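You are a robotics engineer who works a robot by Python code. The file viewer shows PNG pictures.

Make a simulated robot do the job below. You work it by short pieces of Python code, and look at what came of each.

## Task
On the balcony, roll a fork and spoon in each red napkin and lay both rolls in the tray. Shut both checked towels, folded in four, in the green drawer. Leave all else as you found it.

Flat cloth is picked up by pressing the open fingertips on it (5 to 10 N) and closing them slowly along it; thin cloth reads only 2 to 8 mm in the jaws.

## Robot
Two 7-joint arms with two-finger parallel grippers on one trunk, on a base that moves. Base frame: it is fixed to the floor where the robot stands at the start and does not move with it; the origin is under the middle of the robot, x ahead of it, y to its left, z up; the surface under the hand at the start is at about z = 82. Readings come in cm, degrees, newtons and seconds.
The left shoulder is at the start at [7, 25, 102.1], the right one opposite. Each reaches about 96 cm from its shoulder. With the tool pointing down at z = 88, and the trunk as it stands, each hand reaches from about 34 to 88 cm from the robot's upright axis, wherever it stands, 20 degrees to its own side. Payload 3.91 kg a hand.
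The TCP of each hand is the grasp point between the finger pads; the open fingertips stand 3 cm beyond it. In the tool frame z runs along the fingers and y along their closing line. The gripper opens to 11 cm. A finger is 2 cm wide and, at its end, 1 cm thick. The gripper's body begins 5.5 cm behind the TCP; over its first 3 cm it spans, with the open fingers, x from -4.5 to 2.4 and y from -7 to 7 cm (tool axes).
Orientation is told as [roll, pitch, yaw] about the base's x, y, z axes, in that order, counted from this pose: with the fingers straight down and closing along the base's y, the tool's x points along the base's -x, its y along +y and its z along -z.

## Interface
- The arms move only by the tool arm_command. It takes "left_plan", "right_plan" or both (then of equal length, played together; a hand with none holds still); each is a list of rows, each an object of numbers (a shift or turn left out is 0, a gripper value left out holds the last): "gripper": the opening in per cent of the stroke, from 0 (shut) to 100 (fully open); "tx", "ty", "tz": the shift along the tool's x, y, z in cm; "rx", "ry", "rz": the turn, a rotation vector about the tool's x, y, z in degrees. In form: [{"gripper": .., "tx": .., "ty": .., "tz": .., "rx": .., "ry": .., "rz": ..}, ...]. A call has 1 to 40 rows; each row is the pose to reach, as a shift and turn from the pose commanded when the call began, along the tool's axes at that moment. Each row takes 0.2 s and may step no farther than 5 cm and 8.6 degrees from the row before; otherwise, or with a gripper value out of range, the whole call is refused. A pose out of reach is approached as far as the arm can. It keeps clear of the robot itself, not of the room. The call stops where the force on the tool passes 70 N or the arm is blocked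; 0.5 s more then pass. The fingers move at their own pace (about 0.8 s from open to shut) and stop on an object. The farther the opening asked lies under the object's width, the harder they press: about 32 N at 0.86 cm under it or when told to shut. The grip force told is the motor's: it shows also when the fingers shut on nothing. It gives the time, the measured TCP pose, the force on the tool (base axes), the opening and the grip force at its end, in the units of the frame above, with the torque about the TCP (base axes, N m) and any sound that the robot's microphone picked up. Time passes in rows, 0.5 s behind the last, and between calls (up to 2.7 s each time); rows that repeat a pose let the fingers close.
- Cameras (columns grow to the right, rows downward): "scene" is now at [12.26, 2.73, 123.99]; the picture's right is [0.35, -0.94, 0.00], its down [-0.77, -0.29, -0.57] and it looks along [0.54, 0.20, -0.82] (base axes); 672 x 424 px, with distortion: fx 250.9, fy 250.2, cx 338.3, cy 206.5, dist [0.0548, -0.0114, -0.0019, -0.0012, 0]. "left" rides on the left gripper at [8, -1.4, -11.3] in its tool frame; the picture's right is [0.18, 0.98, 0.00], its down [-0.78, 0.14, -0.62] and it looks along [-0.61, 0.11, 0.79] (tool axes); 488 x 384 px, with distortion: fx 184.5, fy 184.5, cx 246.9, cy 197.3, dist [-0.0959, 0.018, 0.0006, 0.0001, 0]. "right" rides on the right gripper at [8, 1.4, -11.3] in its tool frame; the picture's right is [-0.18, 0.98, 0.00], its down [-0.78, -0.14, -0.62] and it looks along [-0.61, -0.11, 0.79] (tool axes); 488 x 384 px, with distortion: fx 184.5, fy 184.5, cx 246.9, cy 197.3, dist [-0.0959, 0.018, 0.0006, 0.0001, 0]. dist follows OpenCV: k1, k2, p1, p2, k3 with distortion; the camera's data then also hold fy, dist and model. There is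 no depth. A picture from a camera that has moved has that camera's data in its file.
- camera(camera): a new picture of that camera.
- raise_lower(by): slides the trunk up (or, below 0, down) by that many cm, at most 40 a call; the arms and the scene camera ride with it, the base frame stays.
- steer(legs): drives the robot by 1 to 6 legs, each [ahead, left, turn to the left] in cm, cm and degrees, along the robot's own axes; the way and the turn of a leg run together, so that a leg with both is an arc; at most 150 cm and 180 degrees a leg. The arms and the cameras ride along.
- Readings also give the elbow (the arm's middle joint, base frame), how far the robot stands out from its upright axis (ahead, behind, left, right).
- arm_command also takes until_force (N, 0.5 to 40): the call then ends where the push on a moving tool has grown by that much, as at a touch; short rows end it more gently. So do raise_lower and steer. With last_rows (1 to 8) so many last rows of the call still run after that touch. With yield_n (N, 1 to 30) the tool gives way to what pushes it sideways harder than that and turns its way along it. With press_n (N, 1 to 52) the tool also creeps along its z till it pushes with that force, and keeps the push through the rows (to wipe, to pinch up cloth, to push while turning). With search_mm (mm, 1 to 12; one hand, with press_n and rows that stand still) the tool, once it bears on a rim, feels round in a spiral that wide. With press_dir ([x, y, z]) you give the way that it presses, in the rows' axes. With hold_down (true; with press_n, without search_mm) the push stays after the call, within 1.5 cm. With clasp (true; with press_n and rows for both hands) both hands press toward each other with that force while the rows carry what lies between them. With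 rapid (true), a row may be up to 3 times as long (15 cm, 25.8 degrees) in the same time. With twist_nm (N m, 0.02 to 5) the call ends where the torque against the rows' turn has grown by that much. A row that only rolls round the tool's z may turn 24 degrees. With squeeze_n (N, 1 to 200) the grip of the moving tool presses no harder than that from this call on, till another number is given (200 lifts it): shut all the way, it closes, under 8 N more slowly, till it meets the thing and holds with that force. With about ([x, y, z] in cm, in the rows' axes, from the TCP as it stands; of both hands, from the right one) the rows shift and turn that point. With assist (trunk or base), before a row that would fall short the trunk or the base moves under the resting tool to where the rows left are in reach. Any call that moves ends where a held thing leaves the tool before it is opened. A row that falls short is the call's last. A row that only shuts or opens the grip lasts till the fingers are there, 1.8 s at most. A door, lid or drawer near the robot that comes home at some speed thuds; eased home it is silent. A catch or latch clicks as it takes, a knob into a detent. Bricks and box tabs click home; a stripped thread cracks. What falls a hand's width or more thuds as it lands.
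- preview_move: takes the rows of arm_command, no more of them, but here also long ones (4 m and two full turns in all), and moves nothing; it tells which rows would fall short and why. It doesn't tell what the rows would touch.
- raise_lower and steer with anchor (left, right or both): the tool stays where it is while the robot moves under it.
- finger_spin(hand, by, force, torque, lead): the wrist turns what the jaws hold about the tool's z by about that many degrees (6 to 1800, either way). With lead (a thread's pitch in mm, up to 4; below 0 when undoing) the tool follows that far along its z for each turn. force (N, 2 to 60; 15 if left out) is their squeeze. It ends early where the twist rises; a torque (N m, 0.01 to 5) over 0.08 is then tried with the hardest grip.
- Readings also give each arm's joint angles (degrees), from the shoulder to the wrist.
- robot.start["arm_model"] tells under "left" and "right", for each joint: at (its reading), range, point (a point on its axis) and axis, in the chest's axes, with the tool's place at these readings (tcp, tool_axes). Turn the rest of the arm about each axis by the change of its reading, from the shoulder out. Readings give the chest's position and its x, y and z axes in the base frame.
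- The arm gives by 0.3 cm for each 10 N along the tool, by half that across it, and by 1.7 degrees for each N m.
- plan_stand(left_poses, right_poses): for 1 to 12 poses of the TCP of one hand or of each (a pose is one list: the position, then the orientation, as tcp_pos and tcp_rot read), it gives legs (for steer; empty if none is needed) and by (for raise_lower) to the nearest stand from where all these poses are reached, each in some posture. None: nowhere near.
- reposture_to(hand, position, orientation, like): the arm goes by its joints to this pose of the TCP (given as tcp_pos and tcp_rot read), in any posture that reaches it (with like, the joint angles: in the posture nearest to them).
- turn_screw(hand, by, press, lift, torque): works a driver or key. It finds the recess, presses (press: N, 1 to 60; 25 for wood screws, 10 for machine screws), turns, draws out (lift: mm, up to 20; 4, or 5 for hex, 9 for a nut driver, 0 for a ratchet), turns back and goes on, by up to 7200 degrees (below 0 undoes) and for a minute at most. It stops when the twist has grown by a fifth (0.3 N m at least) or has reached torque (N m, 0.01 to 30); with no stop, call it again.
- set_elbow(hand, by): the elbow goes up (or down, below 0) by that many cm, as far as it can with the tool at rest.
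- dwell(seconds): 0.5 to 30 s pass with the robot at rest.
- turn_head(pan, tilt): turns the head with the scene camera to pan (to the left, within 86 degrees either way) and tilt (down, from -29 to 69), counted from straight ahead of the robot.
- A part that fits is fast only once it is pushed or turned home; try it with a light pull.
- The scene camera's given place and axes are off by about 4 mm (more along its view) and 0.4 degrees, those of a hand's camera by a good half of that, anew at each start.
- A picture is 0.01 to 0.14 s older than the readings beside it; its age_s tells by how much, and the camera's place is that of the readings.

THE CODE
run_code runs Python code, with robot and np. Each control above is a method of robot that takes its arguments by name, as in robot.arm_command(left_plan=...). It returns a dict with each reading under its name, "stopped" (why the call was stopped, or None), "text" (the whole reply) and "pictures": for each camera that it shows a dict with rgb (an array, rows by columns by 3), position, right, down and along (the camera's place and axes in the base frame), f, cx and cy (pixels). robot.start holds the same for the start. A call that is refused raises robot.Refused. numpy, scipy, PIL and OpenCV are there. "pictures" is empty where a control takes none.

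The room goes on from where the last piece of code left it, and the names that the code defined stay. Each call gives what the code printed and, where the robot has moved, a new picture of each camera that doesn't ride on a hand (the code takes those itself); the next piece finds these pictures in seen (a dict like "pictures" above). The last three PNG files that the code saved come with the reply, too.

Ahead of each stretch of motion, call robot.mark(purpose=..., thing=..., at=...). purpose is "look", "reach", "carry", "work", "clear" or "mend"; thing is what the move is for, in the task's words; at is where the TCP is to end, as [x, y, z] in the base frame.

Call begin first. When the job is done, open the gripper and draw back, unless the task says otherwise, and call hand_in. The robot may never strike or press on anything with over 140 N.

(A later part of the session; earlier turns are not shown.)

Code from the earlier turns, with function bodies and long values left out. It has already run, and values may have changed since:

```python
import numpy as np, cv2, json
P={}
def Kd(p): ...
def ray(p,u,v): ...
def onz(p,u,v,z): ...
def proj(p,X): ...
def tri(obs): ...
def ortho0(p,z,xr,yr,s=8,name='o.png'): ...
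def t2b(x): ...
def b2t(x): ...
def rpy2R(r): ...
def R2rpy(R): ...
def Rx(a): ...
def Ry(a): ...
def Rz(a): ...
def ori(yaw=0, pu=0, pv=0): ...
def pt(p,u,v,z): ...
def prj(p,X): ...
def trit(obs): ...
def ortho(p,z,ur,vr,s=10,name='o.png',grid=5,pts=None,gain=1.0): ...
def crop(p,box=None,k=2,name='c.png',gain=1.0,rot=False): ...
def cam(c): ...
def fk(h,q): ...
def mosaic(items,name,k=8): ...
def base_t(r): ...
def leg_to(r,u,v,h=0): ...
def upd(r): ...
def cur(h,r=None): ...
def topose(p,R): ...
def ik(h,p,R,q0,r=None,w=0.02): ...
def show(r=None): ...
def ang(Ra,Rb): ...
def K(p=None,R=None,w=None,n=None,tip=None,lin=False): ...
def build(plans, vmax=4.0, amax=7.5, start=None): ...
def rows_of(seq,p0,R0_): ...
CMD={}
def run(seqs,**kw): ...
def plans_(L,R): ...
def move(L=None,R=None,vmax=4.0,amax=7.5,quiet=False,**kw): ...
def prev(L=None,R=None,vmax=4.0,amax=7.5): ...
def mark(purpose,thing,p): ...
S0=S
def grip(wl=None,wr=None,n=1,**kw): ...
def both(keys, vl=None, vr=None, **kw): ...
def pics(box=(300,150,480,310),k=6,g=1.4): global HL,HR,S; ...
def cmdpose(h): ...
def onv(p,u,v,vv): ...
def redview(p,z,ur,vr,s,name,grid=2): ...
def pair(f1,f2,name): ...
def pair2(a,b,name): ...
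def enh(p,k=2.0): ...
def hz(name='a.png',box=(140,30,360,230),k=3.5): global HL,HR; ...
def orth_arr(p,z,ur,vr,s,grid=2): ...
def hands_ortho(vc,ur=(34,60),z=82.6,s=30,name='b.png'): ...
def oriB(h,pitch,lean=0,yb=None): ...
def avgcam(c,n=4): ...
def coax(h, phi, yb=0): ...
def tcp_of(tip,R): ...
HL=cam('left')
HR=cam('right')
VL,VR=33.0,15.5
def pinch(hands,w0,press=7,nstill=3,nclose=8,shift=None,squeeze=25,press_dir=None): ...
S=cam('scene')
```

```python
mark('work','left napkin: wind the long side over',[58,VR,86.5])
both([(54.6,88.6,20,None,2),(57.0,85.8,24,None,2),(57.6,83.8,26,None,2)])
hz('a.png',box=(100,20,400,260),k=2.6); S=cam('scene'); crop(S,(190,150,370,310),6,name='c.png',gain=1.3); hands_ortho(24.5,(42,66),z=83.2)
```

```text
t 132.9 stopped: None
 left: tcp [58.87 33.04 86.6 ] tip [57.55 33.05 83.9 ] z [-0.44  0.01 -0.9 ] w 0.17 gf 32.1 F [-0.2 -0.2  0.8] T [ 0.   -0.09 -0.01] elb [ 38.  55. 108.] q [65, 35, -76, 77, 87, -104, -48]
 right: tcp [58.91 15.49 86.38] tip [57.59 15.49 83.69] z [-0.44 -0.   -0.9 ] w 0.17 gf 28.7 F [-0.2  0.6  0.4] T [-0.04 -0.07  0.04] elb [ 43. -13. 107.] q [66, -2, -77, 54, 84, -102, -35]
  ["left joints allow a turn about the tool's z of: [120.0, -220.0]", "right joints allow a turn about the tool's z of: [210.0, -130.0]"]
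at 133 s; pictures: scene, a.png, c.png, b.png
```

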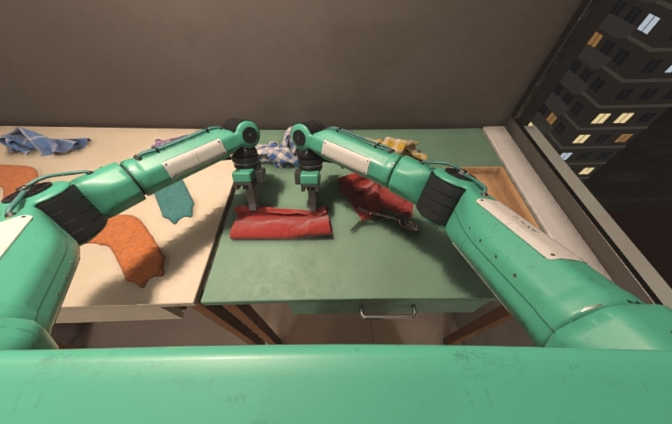

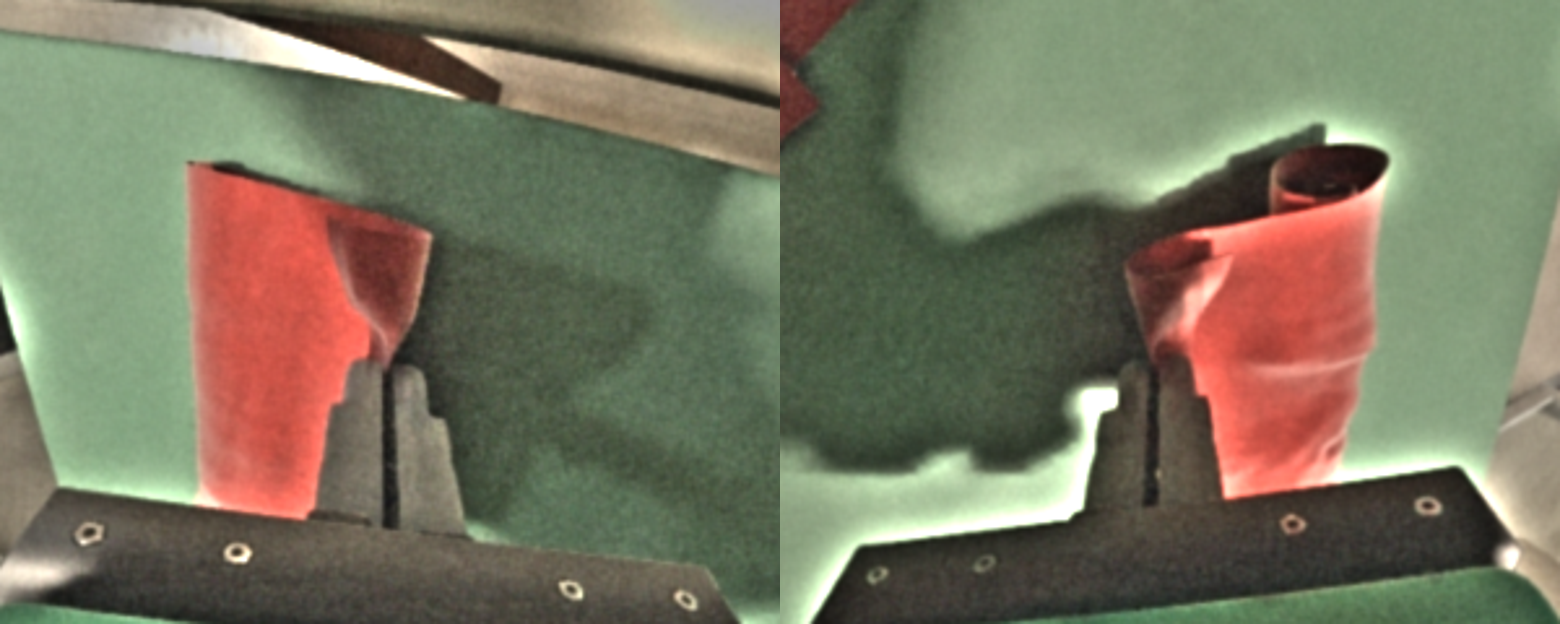

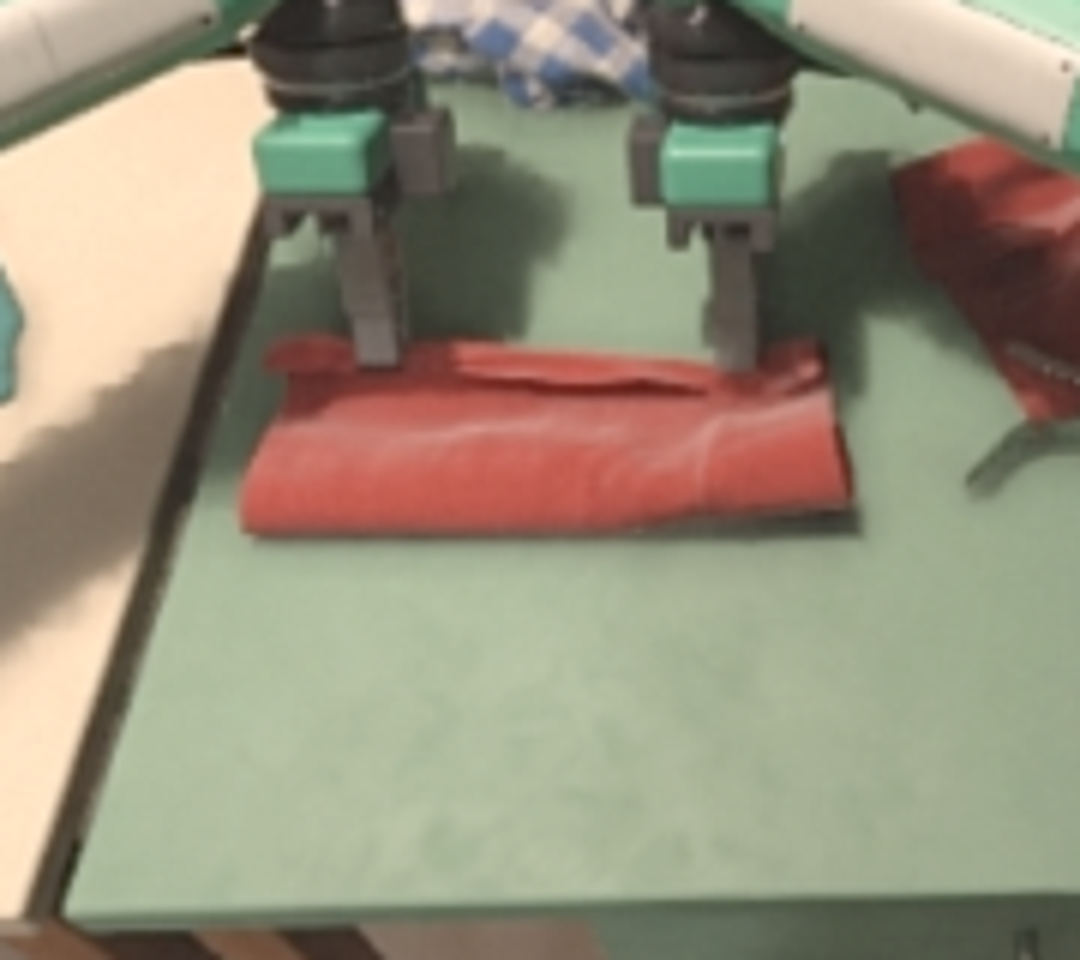

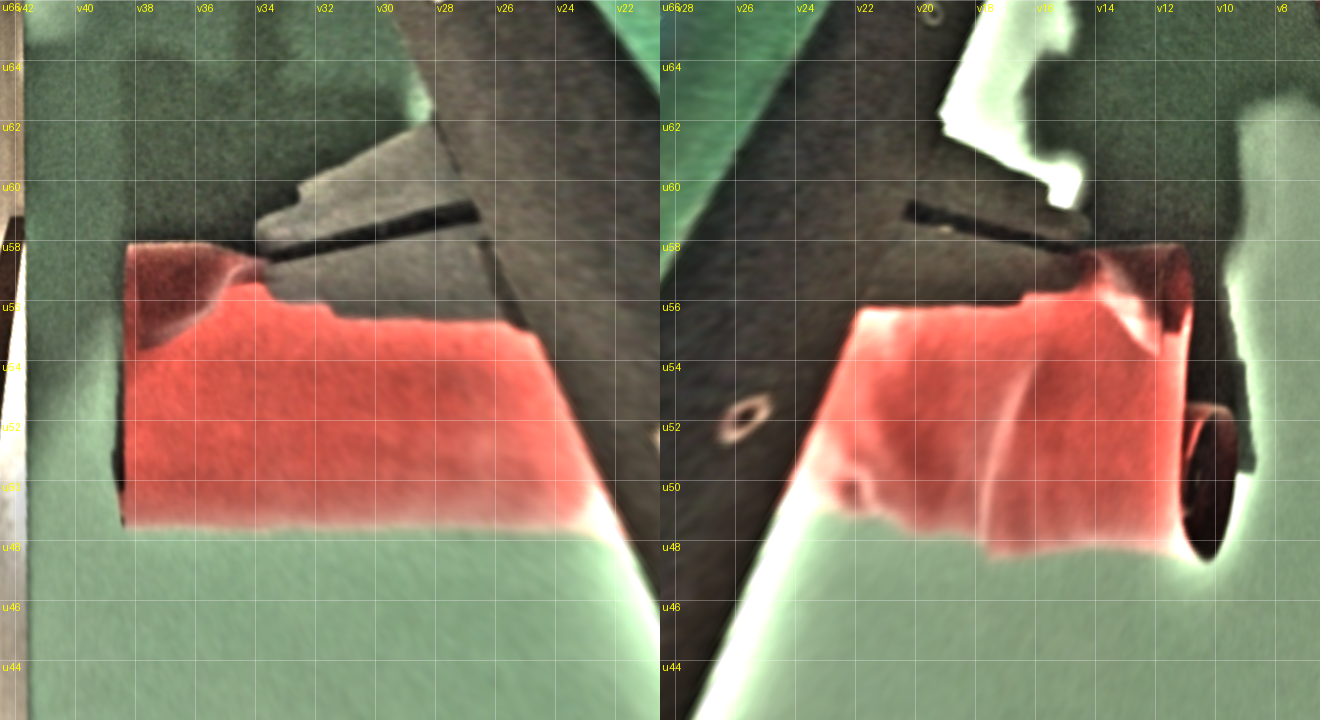

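```python
mark('clear','left napkin edge',[56,VR+4,91])
both([(58.2,83.3,27,None,1),(58.5,83.4,27,2.0,2),(58.7,83.3,27,2.2,1),(61.3,83.6,25,2.4,2)],squeeze_n=200,quiet=True)
move(L=[K(tip=[61.5,33.5,86.5],R=ori(-90,17),w=3.5,n=2),K(tip=[52,36,88.5],R=ori(-90,0),w=7.5,n=4)],
     R=[K(tip=[61.5,16,86.5],R=ori(90,17),w=3.5),K(tip=[52,22,88.5],R=ori(90,0),w=7.5)])
hz('a.png',box=(100,20,400,260),k=2.6); S=cam('scene'); crop(S,(190,150,370,310),6,name='c.png',gain=1.3); hands_ortho(24.5,(42,66),z=83.0)
```

```text
t 137.2 stopped: None
 left: tcp [51.94 36.16 91.52] tip [51.93 36.14 88.52] z [-0.   -0.01 -1.  ] w 7.46 gf 0.1 F [0.2 0.1 0.1] T [-0.    0.02 -0.01] elb [ 29.  65. 112.] q [63, 55, -74, 112, 74, -90, -35]
 right: tcp [51.95 22.04 91.47] tip [51.95 22.04 88.47] z [ 0.  0. -1.] w 7.53 gf 0.1 F [0.2 0.2 0.2] T [-0.03  0.03  0.02] elb [ 44. -14. 108.] q [69, 0, -82, 84, 68, -95, -9]
  ["left joints allow a turn about the tool's z of: [140.0, -210.0]", "right joints allow a turn about the tool's z of: [190.0, -160.0]"]
at 137 s; pictures: scene, a.png, c.png, b.png
```

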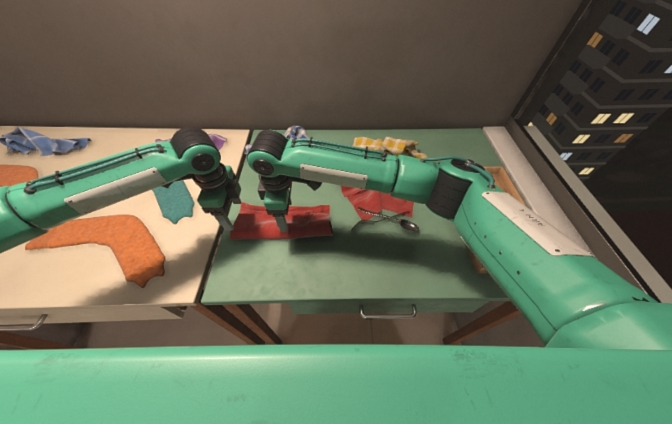

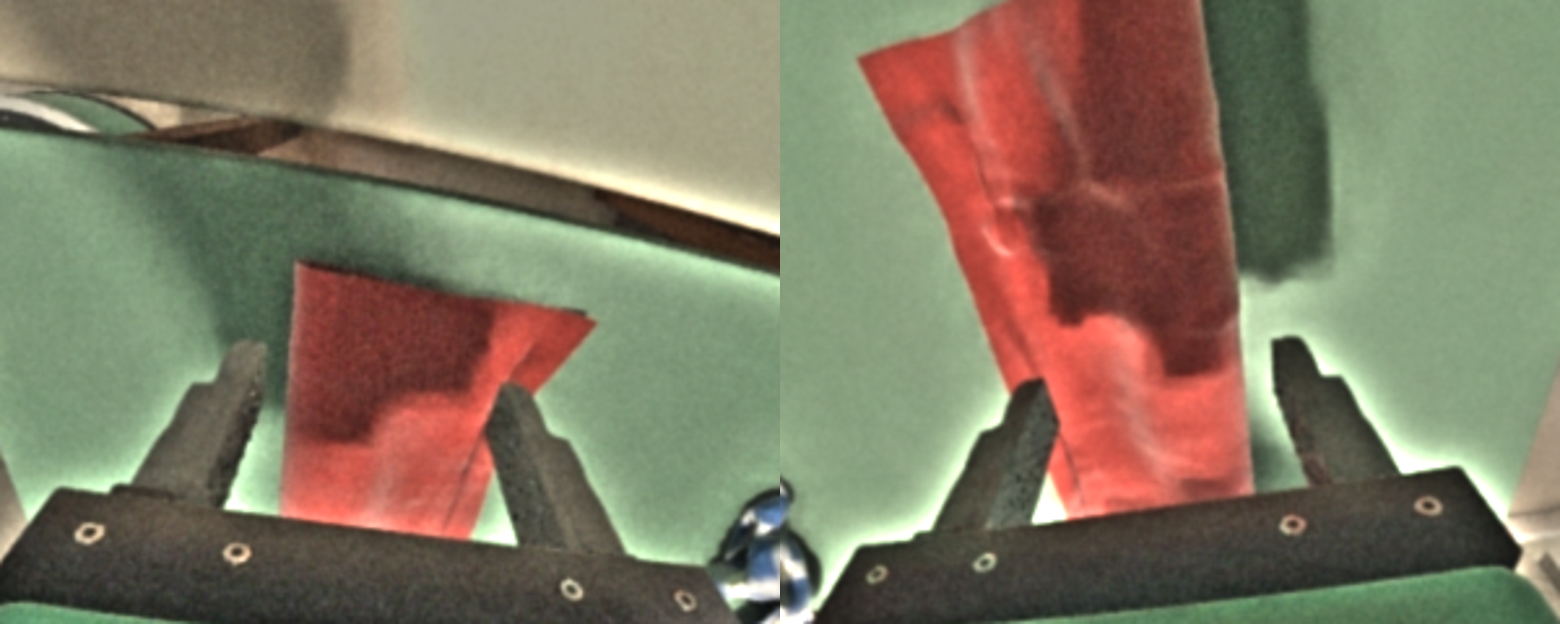

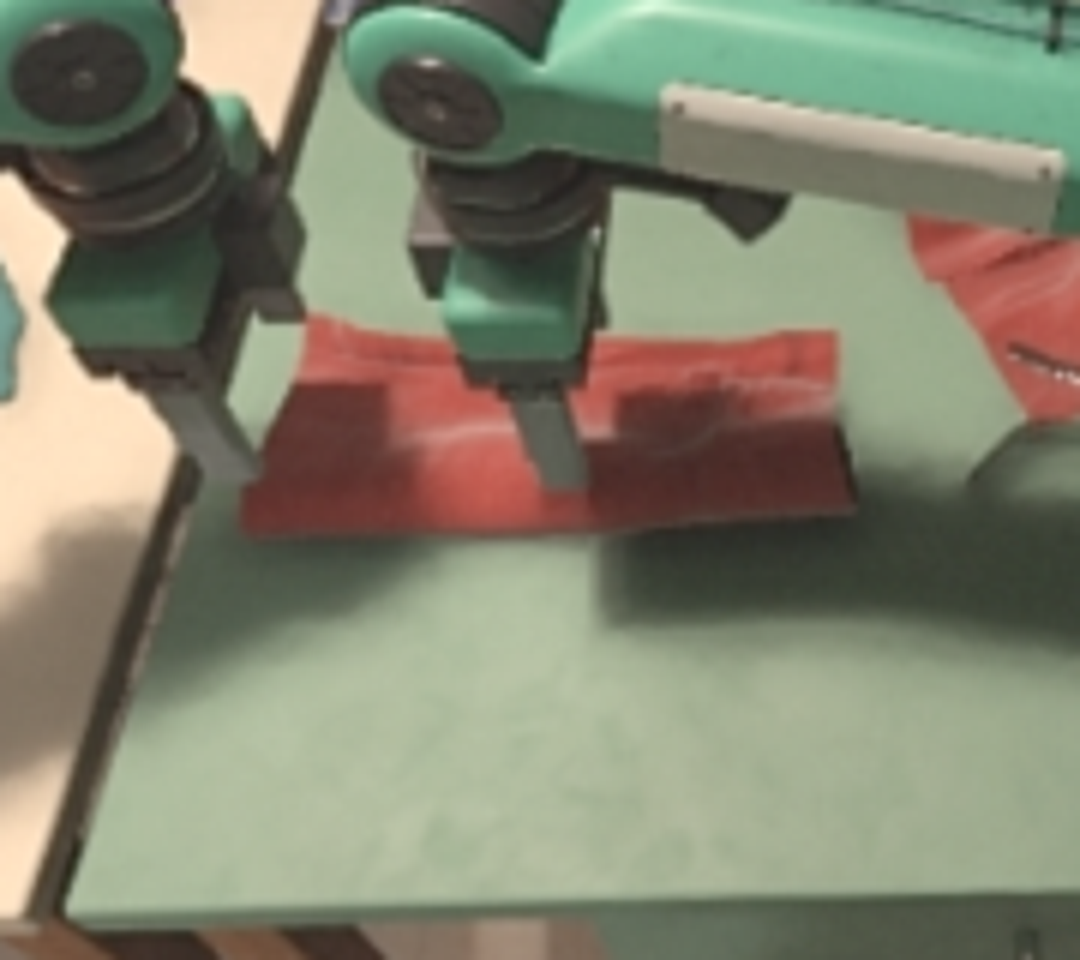

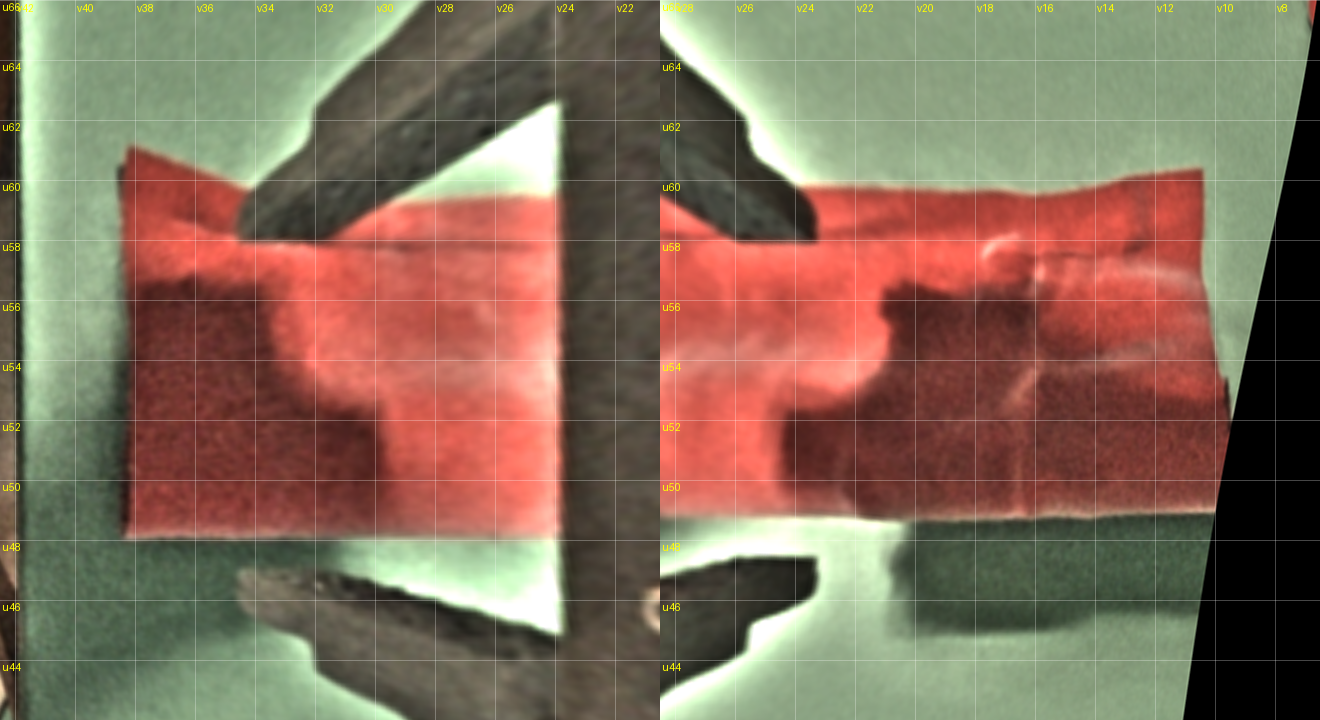

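```python
mark('reach','left roll',[51.6,23.3,85])
move(L=[K(tip=[51.5,41,89],R=ori(-90,0,12),n=3),K(tip=[51.5,43,88],R=ori(-90,0,24),n=3)],R=[K(tip=[51.6,23.2,84.5],w=7.0),K(tip=[51.6,23.3,82.05])],quiet=True)
hz('b.png',box=(100,20,400,260),k=2.6)
r=pinch(['right'],7.0,press=3,nstill=2,nclose=14,squeeze=15)
hz('a.png',box=(100,20,400,260),k=2.6)
```

```text
t 152.5 stopped: None
 left: tcp [51.55 44.19 90.77] tip [51.55 42.99 88.02] z [ 0.   -0.4  -0.92] w 7.46 gf 0.1 F [-0.6  0.4 -0.6] T [-0.08 -0.08  0.03] elb [ 20.  71. 114.] q [53, 70, -66, 106, 96, -70, -60]
 right: tcp [51.57 23.26 84.78] tip [51.58 23.25 81.78] z [ 0. -0. -1.] w 1.01 gf 16.2 F [0.3 0.3 3.6] T [-0.04 -0.02  0.02] elb [ 43. -13. 106.] q [65, -2, -87, 79, 64, -89, -10]
  ["right joints allow a turn about the tool's z of: [200.0, -160.0]"]
at 153 s; pictures: scene, b.png, a.png
```

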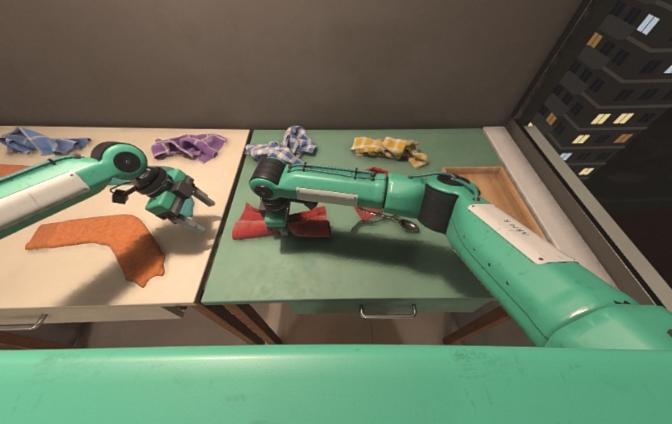

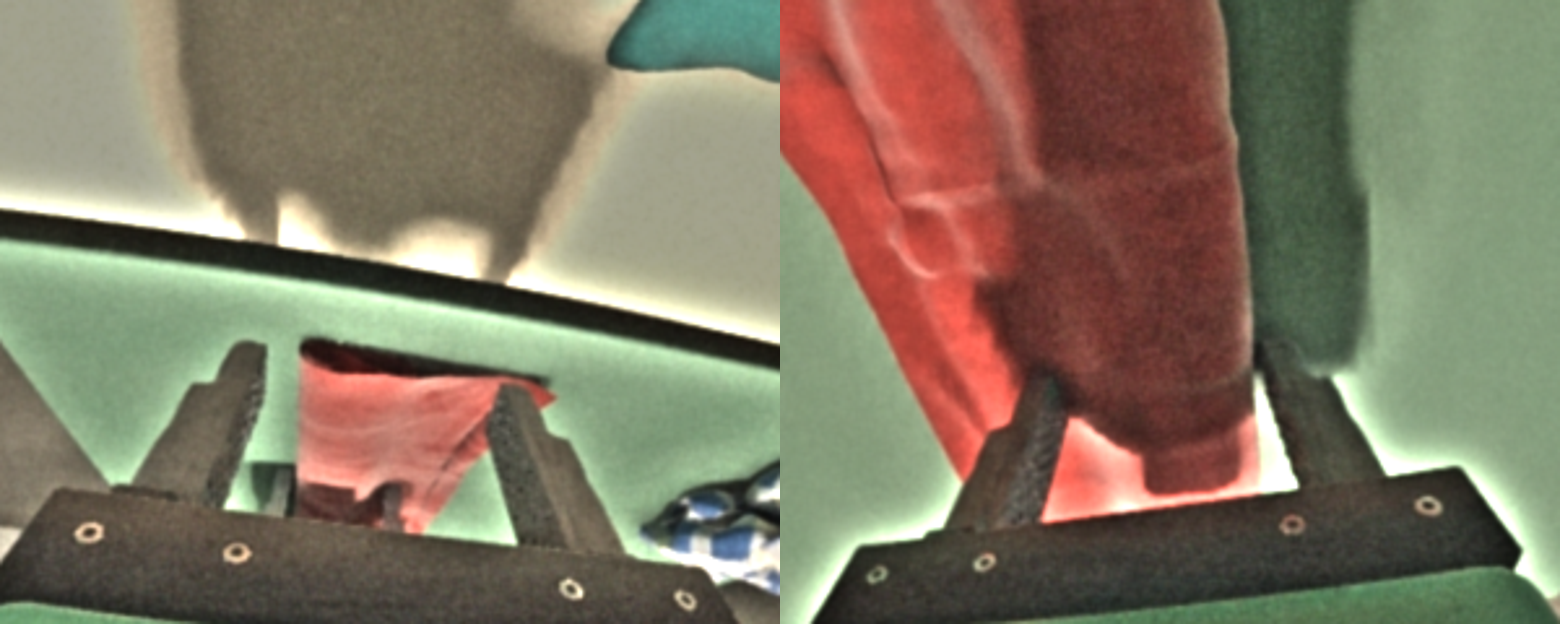

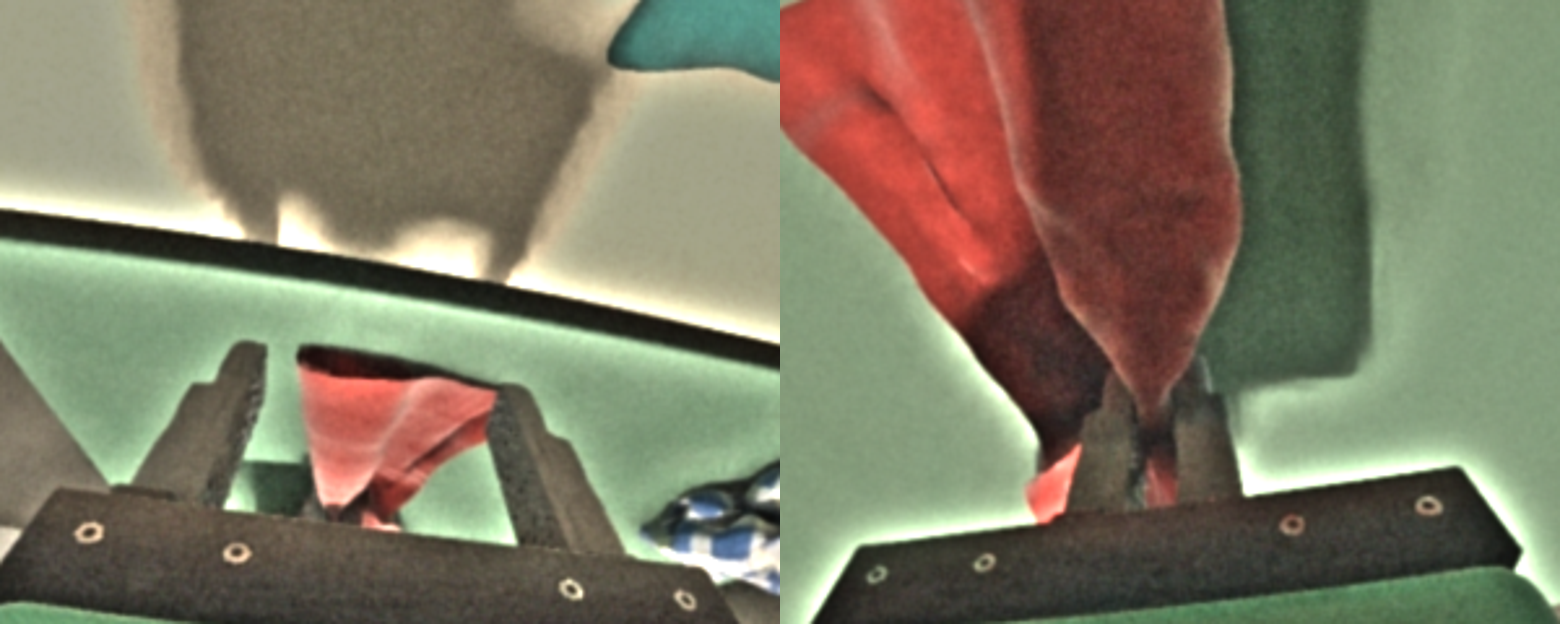

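```python
mark('carry','left roll',[51.6,23.3,88])
CMD.clear()
move(R=[K(tip=[51.6,23.3,85.0],n=6),K(n=3)])
hz('a.png',box=(100,20,400,260),k=2.6); S=cam('scene'); crop(S,(190,150,370,310),6,name='c.png',gain=1.3)
```

```text
t 154.4 stopped: None
 left: tcp [51.55 44.19 90.77] tip [51.55 42.99 88.02] z [ 0.   -0.4  -0.92] w 7.46 gf 0.1 F [-0.5  0.1 -0.4] T [-0.03 -0.05  0.03] elb [ 20.  71. 114.] q [53, 70, -66, 106, 96, -70, -60]
 right: tcp [51.58 23.28 88.  ] tip [51.59 23.28 85.  ] z [ 0. -0. -1.] w 1.01 gf 16.0 F [ 0.   0.1 -0.8] T [ 0.01 -0.01  0.01] elb [ 44. -13. 107.] q [67, -2, -85, 81, 66, -92, -9]
  ["right joints allow a turn about the tool's z of: [200.0, -160.0]"]
at 154 s; pictures: scene, a.png, c.png
```

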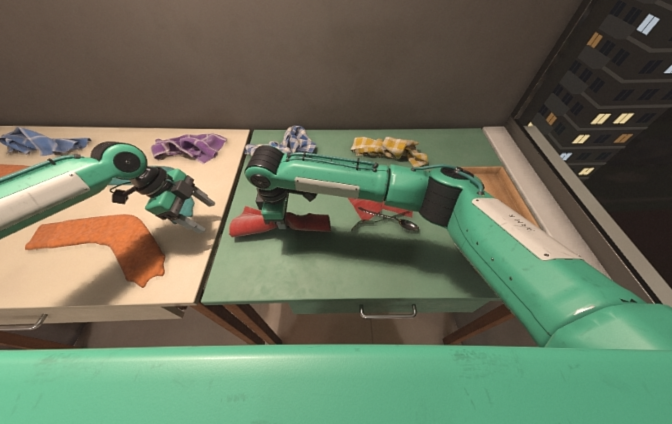

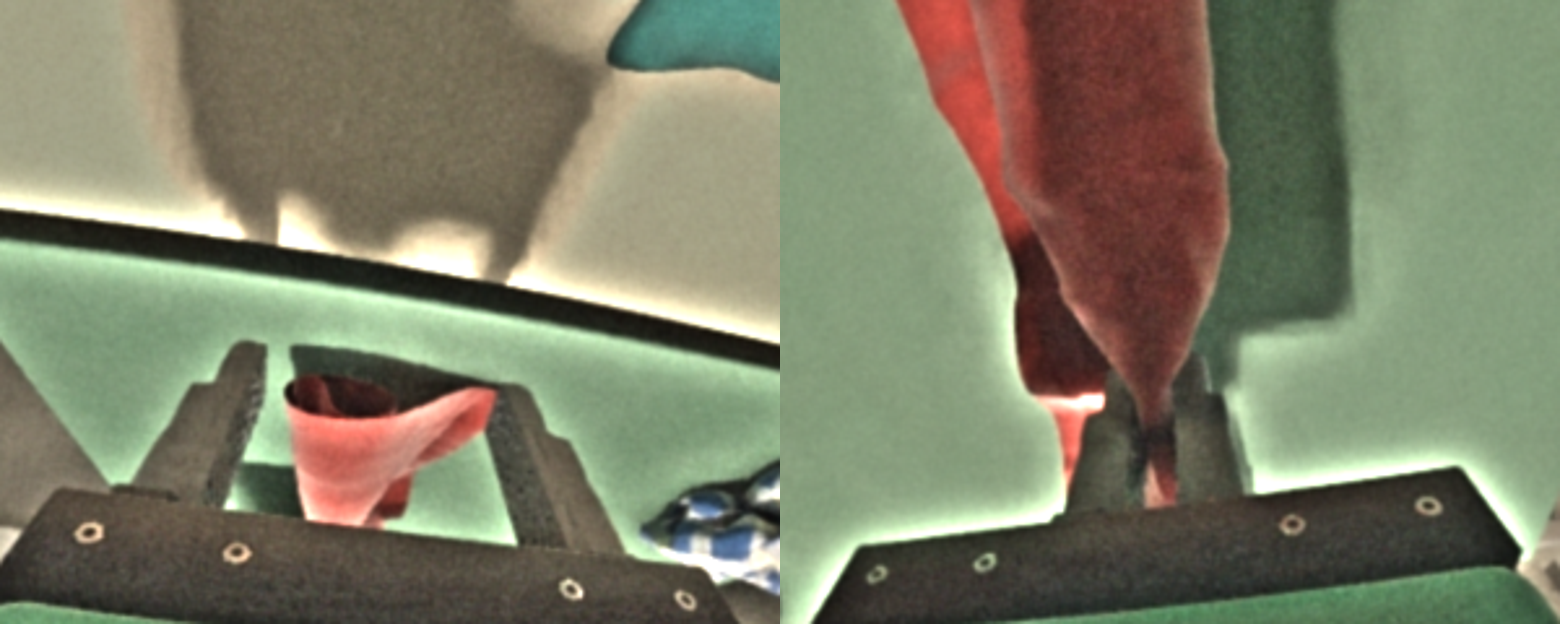

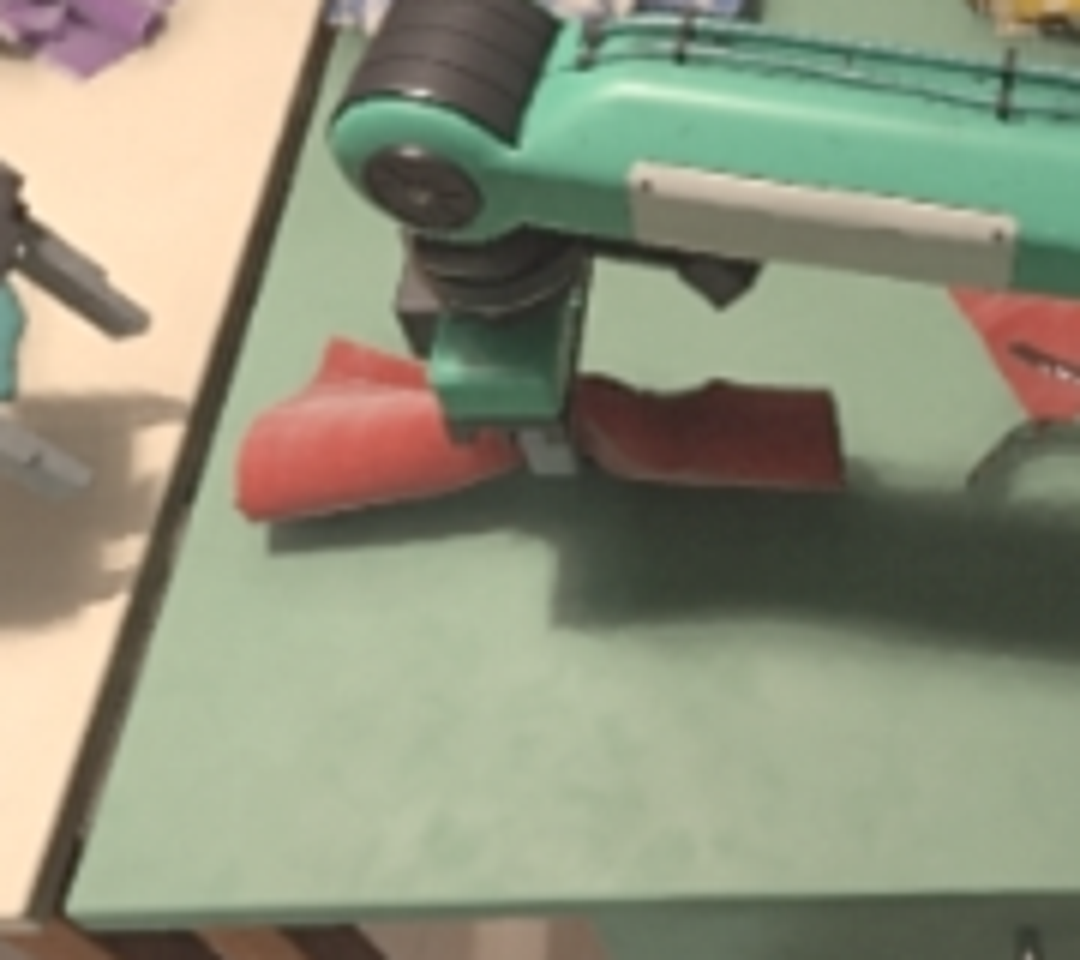

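```python
def onu(p,u,v,uu):
    o,r_=ray(p,u,v); o=b2t(o); r_=b2t(r_); return (o+r_*(uu-o[0])/r_[0]).round(1)
crop(S,(430,20,672,200),5,name='a.png',gain=1.6)
for uv in [(483,127),(505,126),(512,122),(518,122),(560,50)]: print(uv,onu(S,*uv,102.5))
ortho(S0,85.2,(32,84),(-54,-20),20,name='b.png',grid=2)
ortho(P['right'],85.0,(32,84),(-54,-20),20,name='c.png',grid=2)
```

```text
(483, 127) [102.5 -50.6  81.5]
(505, 126) [102.5 -59.2  81.8]
(512, 122) [102.5 -61.   83.6]
(518, 122) [102.5 -63.4  83.5]
(560, 50) [102.5 -61.5 109.1]
at 154 s; pictures: a.png, b.png, c.png
```

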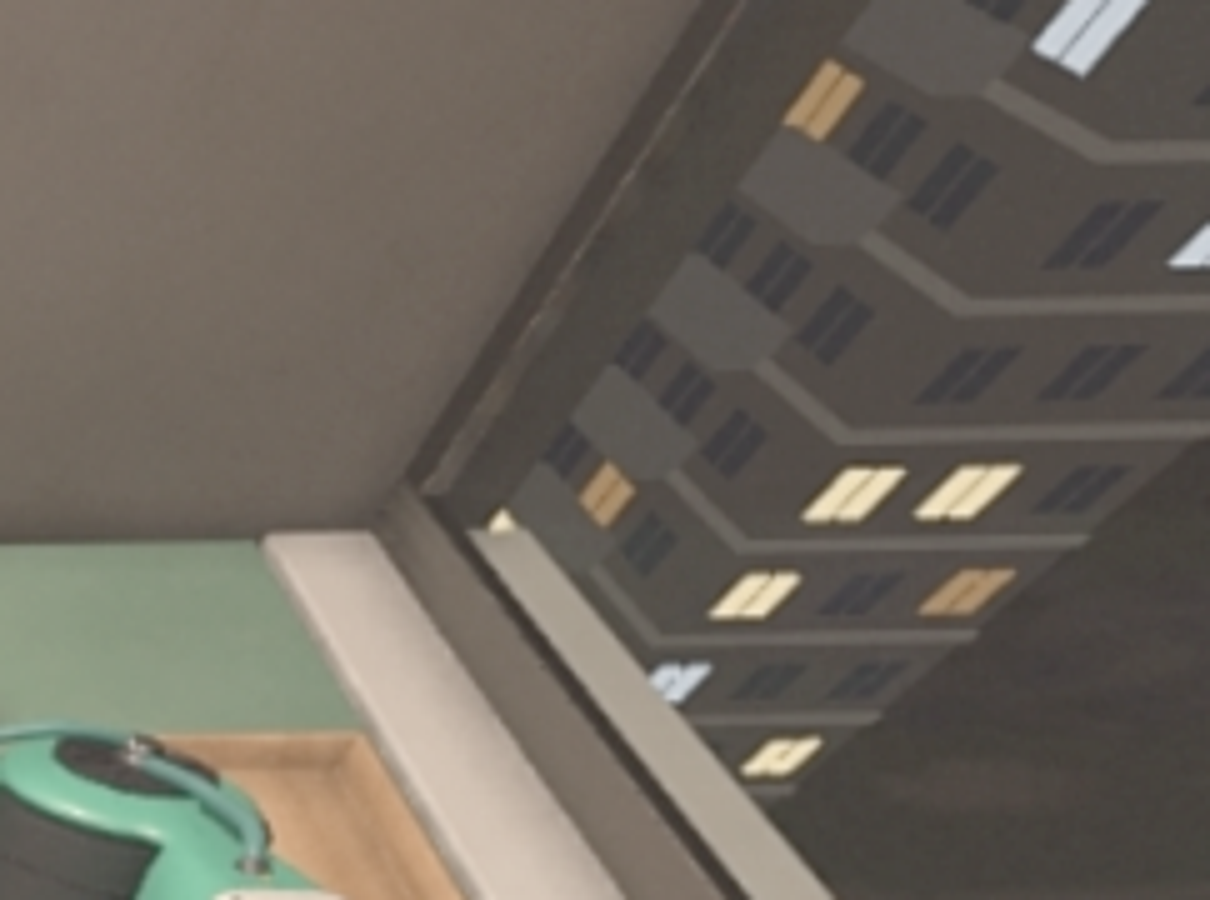

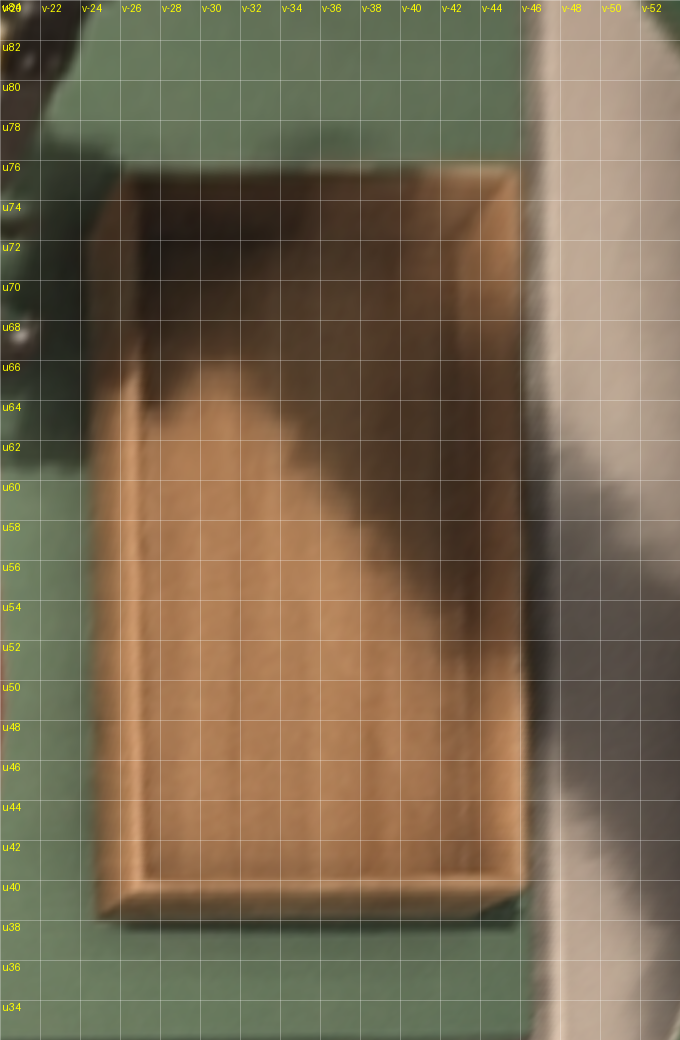

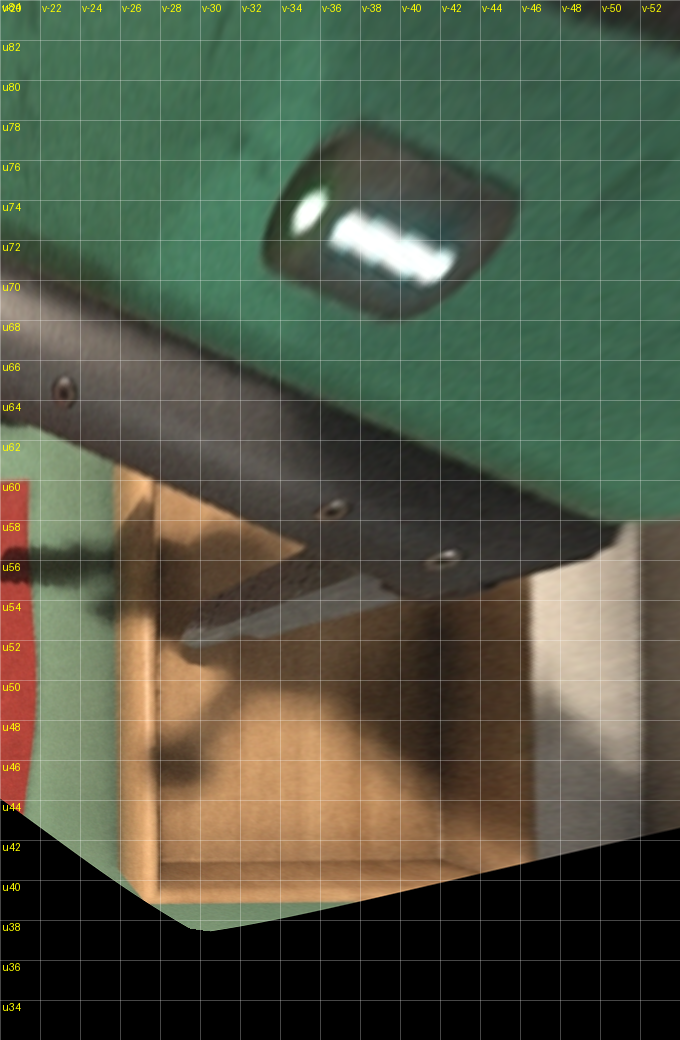

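```python
mark('carry','left roll to the tray',[56.5,-34.5,95])
Rk=[K(tip=[52,19,90],R=ori(84),n=3),K(tip=[54,-7,93.5],R=ori(45),n=8),K(tip=[56,-34,92.5],R=ori(0),n=10)]
Lk=[K(tip=[51.5,42,90],R=ori(-90,0,18),w=6),K(tip=[52,35,94],R=ori(-90,0,6),w=4),K(tip=[53,27,96],R=ori(-90,0,0),w=3.4)]
prev(Lk,Rk); move(Lk,Rk)
HR=cam('right'); crop(enh(HR,1.3),None,2.2,name='a.png'); S=cam('scene'); crop(S,(400,130,620,310),5,name='c.png',gain=1.3)
```

```text
21 rows: every row is in reach
t 159.8 stopped: None
 left: tcp [53.06 26.85 99.03] tip [53.06 26.83 96.03] z [ 0.   -0.01 -1.  ] w 3.36 gf 0.1 F [-0.   0.2  0. ] T [-0.01 -0.01  0.  ] elb [ 36.  60. 113.] q [71, 43, -72, 112, 78, -99, -24]
 right: tcp [ 56.01 -34.    95.23] tip [ 56.   -33.99  92.23] z [-0.    0.01 -1.  ] w 0.59 gf 16.6 F [ 0.   0.1 -0.8] T [-0.01 -0.03  0.02] elb [ 23. -52. 113.] q [59, 65, -61, 100, 78, -92, 32]
  ["left joints allow a turn about the tool's z of: [150.0, -200.0]", "right joints allow a turn about the tool's z of: [140.0, -200.0]"]
at 160 s; pictures: scene, a.png, c.png
```

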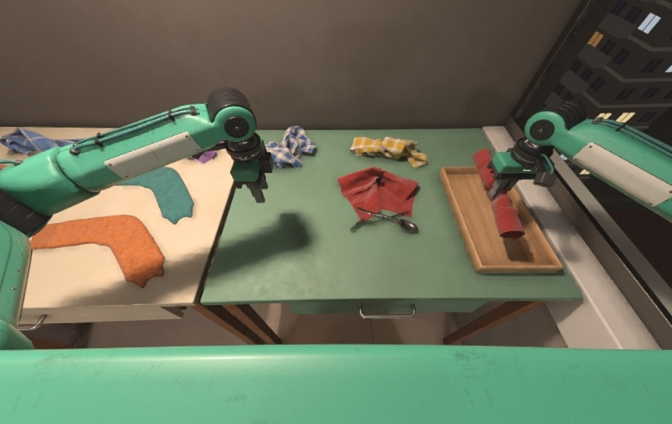

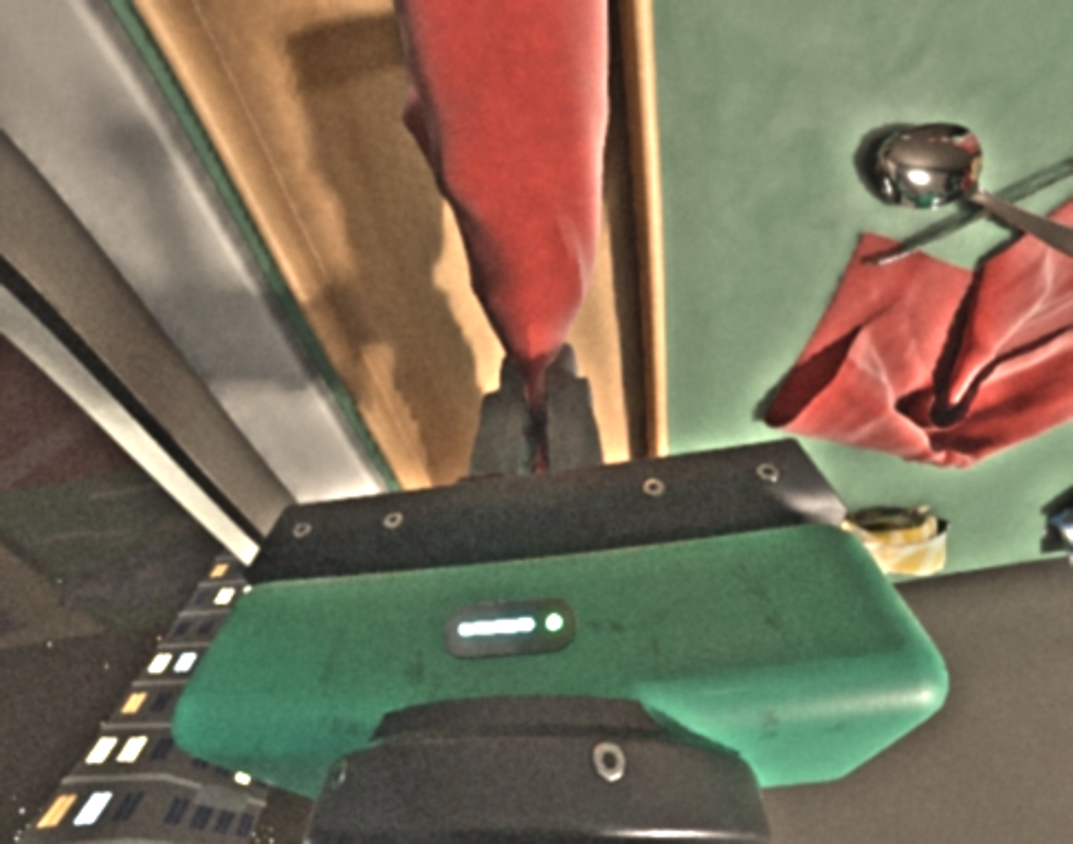

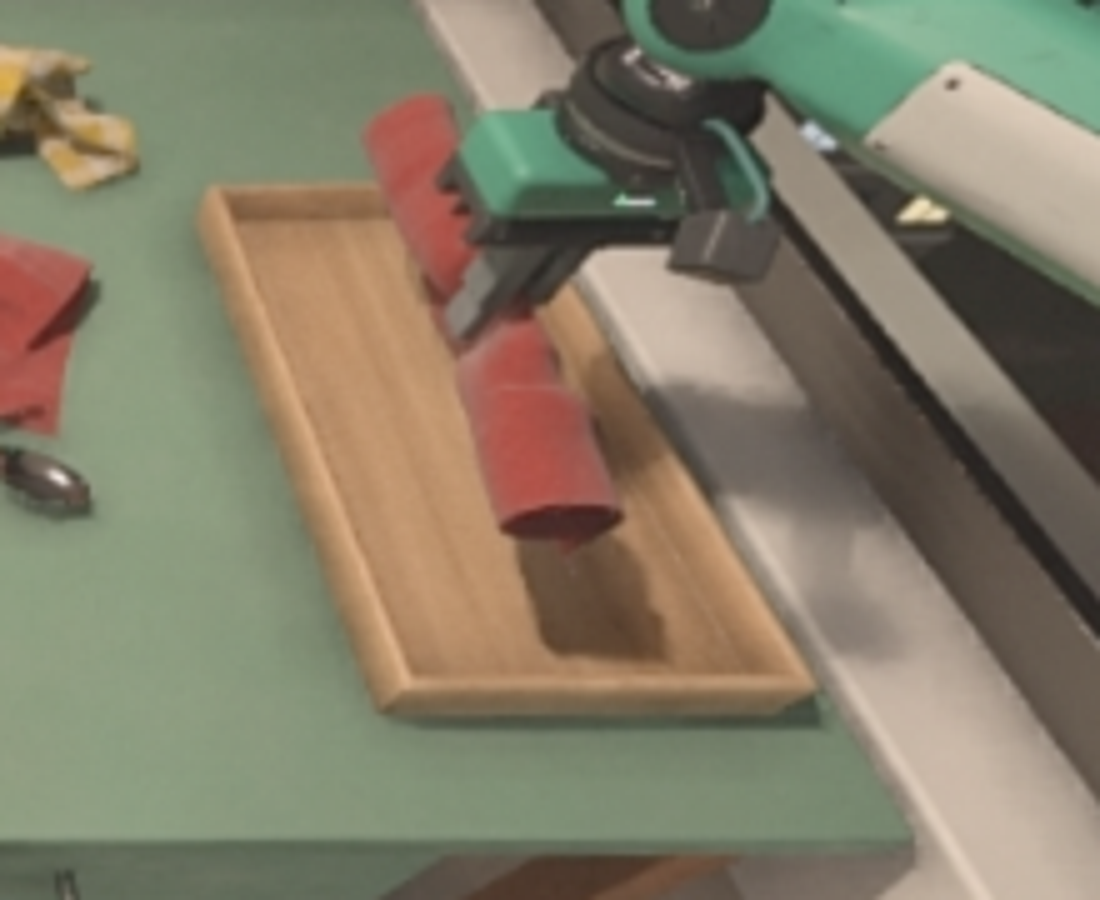

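```python
for uv in [(570,552),(500,527),(622,517),(560,505),(560,537)]:
    print(uv,onu(S,400+uv[0]/5,130+uv[1]/5,43.5))
mark('carry','left roll to the tray',[56,-34,95])
r=upd(robot.set_elbow(hand='right',by=-12)); show()
S=avgcam('scene'); crop(S,(460,140,560,260),9,name='c.png',gain=1.5)
```

```text
(570, 552) [ 43.5 -33.1  91.3]
(500, 527) [ 43.5 -28.8  93.6]
(622, 517) [ 43.5 -33.7  94.5]
(560, 505) [ 43.5 -30.4  95.5]
(560, 537) [ 43.5 -31.9  92.7]
t 161.8 stopped: None
 left: tcp [53.05 26.91 99.03] tip [53.05 26.89 96.03] z [ 0.   -0.01 -1.  ] w 3.36 gf 0.1 F [-0.1  0.   0. ] T [ 0.01 -0.01  0.  ] elb [ 36.  60. 113.] q [72, 43, -73, 112, 79, -98, -24]
 right: tcp [ 55.92 -34.01  95.21] tip [ 55.91 -33.99  92.21] z [-0.    0.01 -1.  ] w 0.59 gf 15.9 F [ 0.3  0.3 -0.9] T [-0.04  0.01  0.03] elb [ 23. -46. 102.] q [35, 50, -23, 100, 60, -112, 24]
at 162 s; pictures: scene, c.png
```

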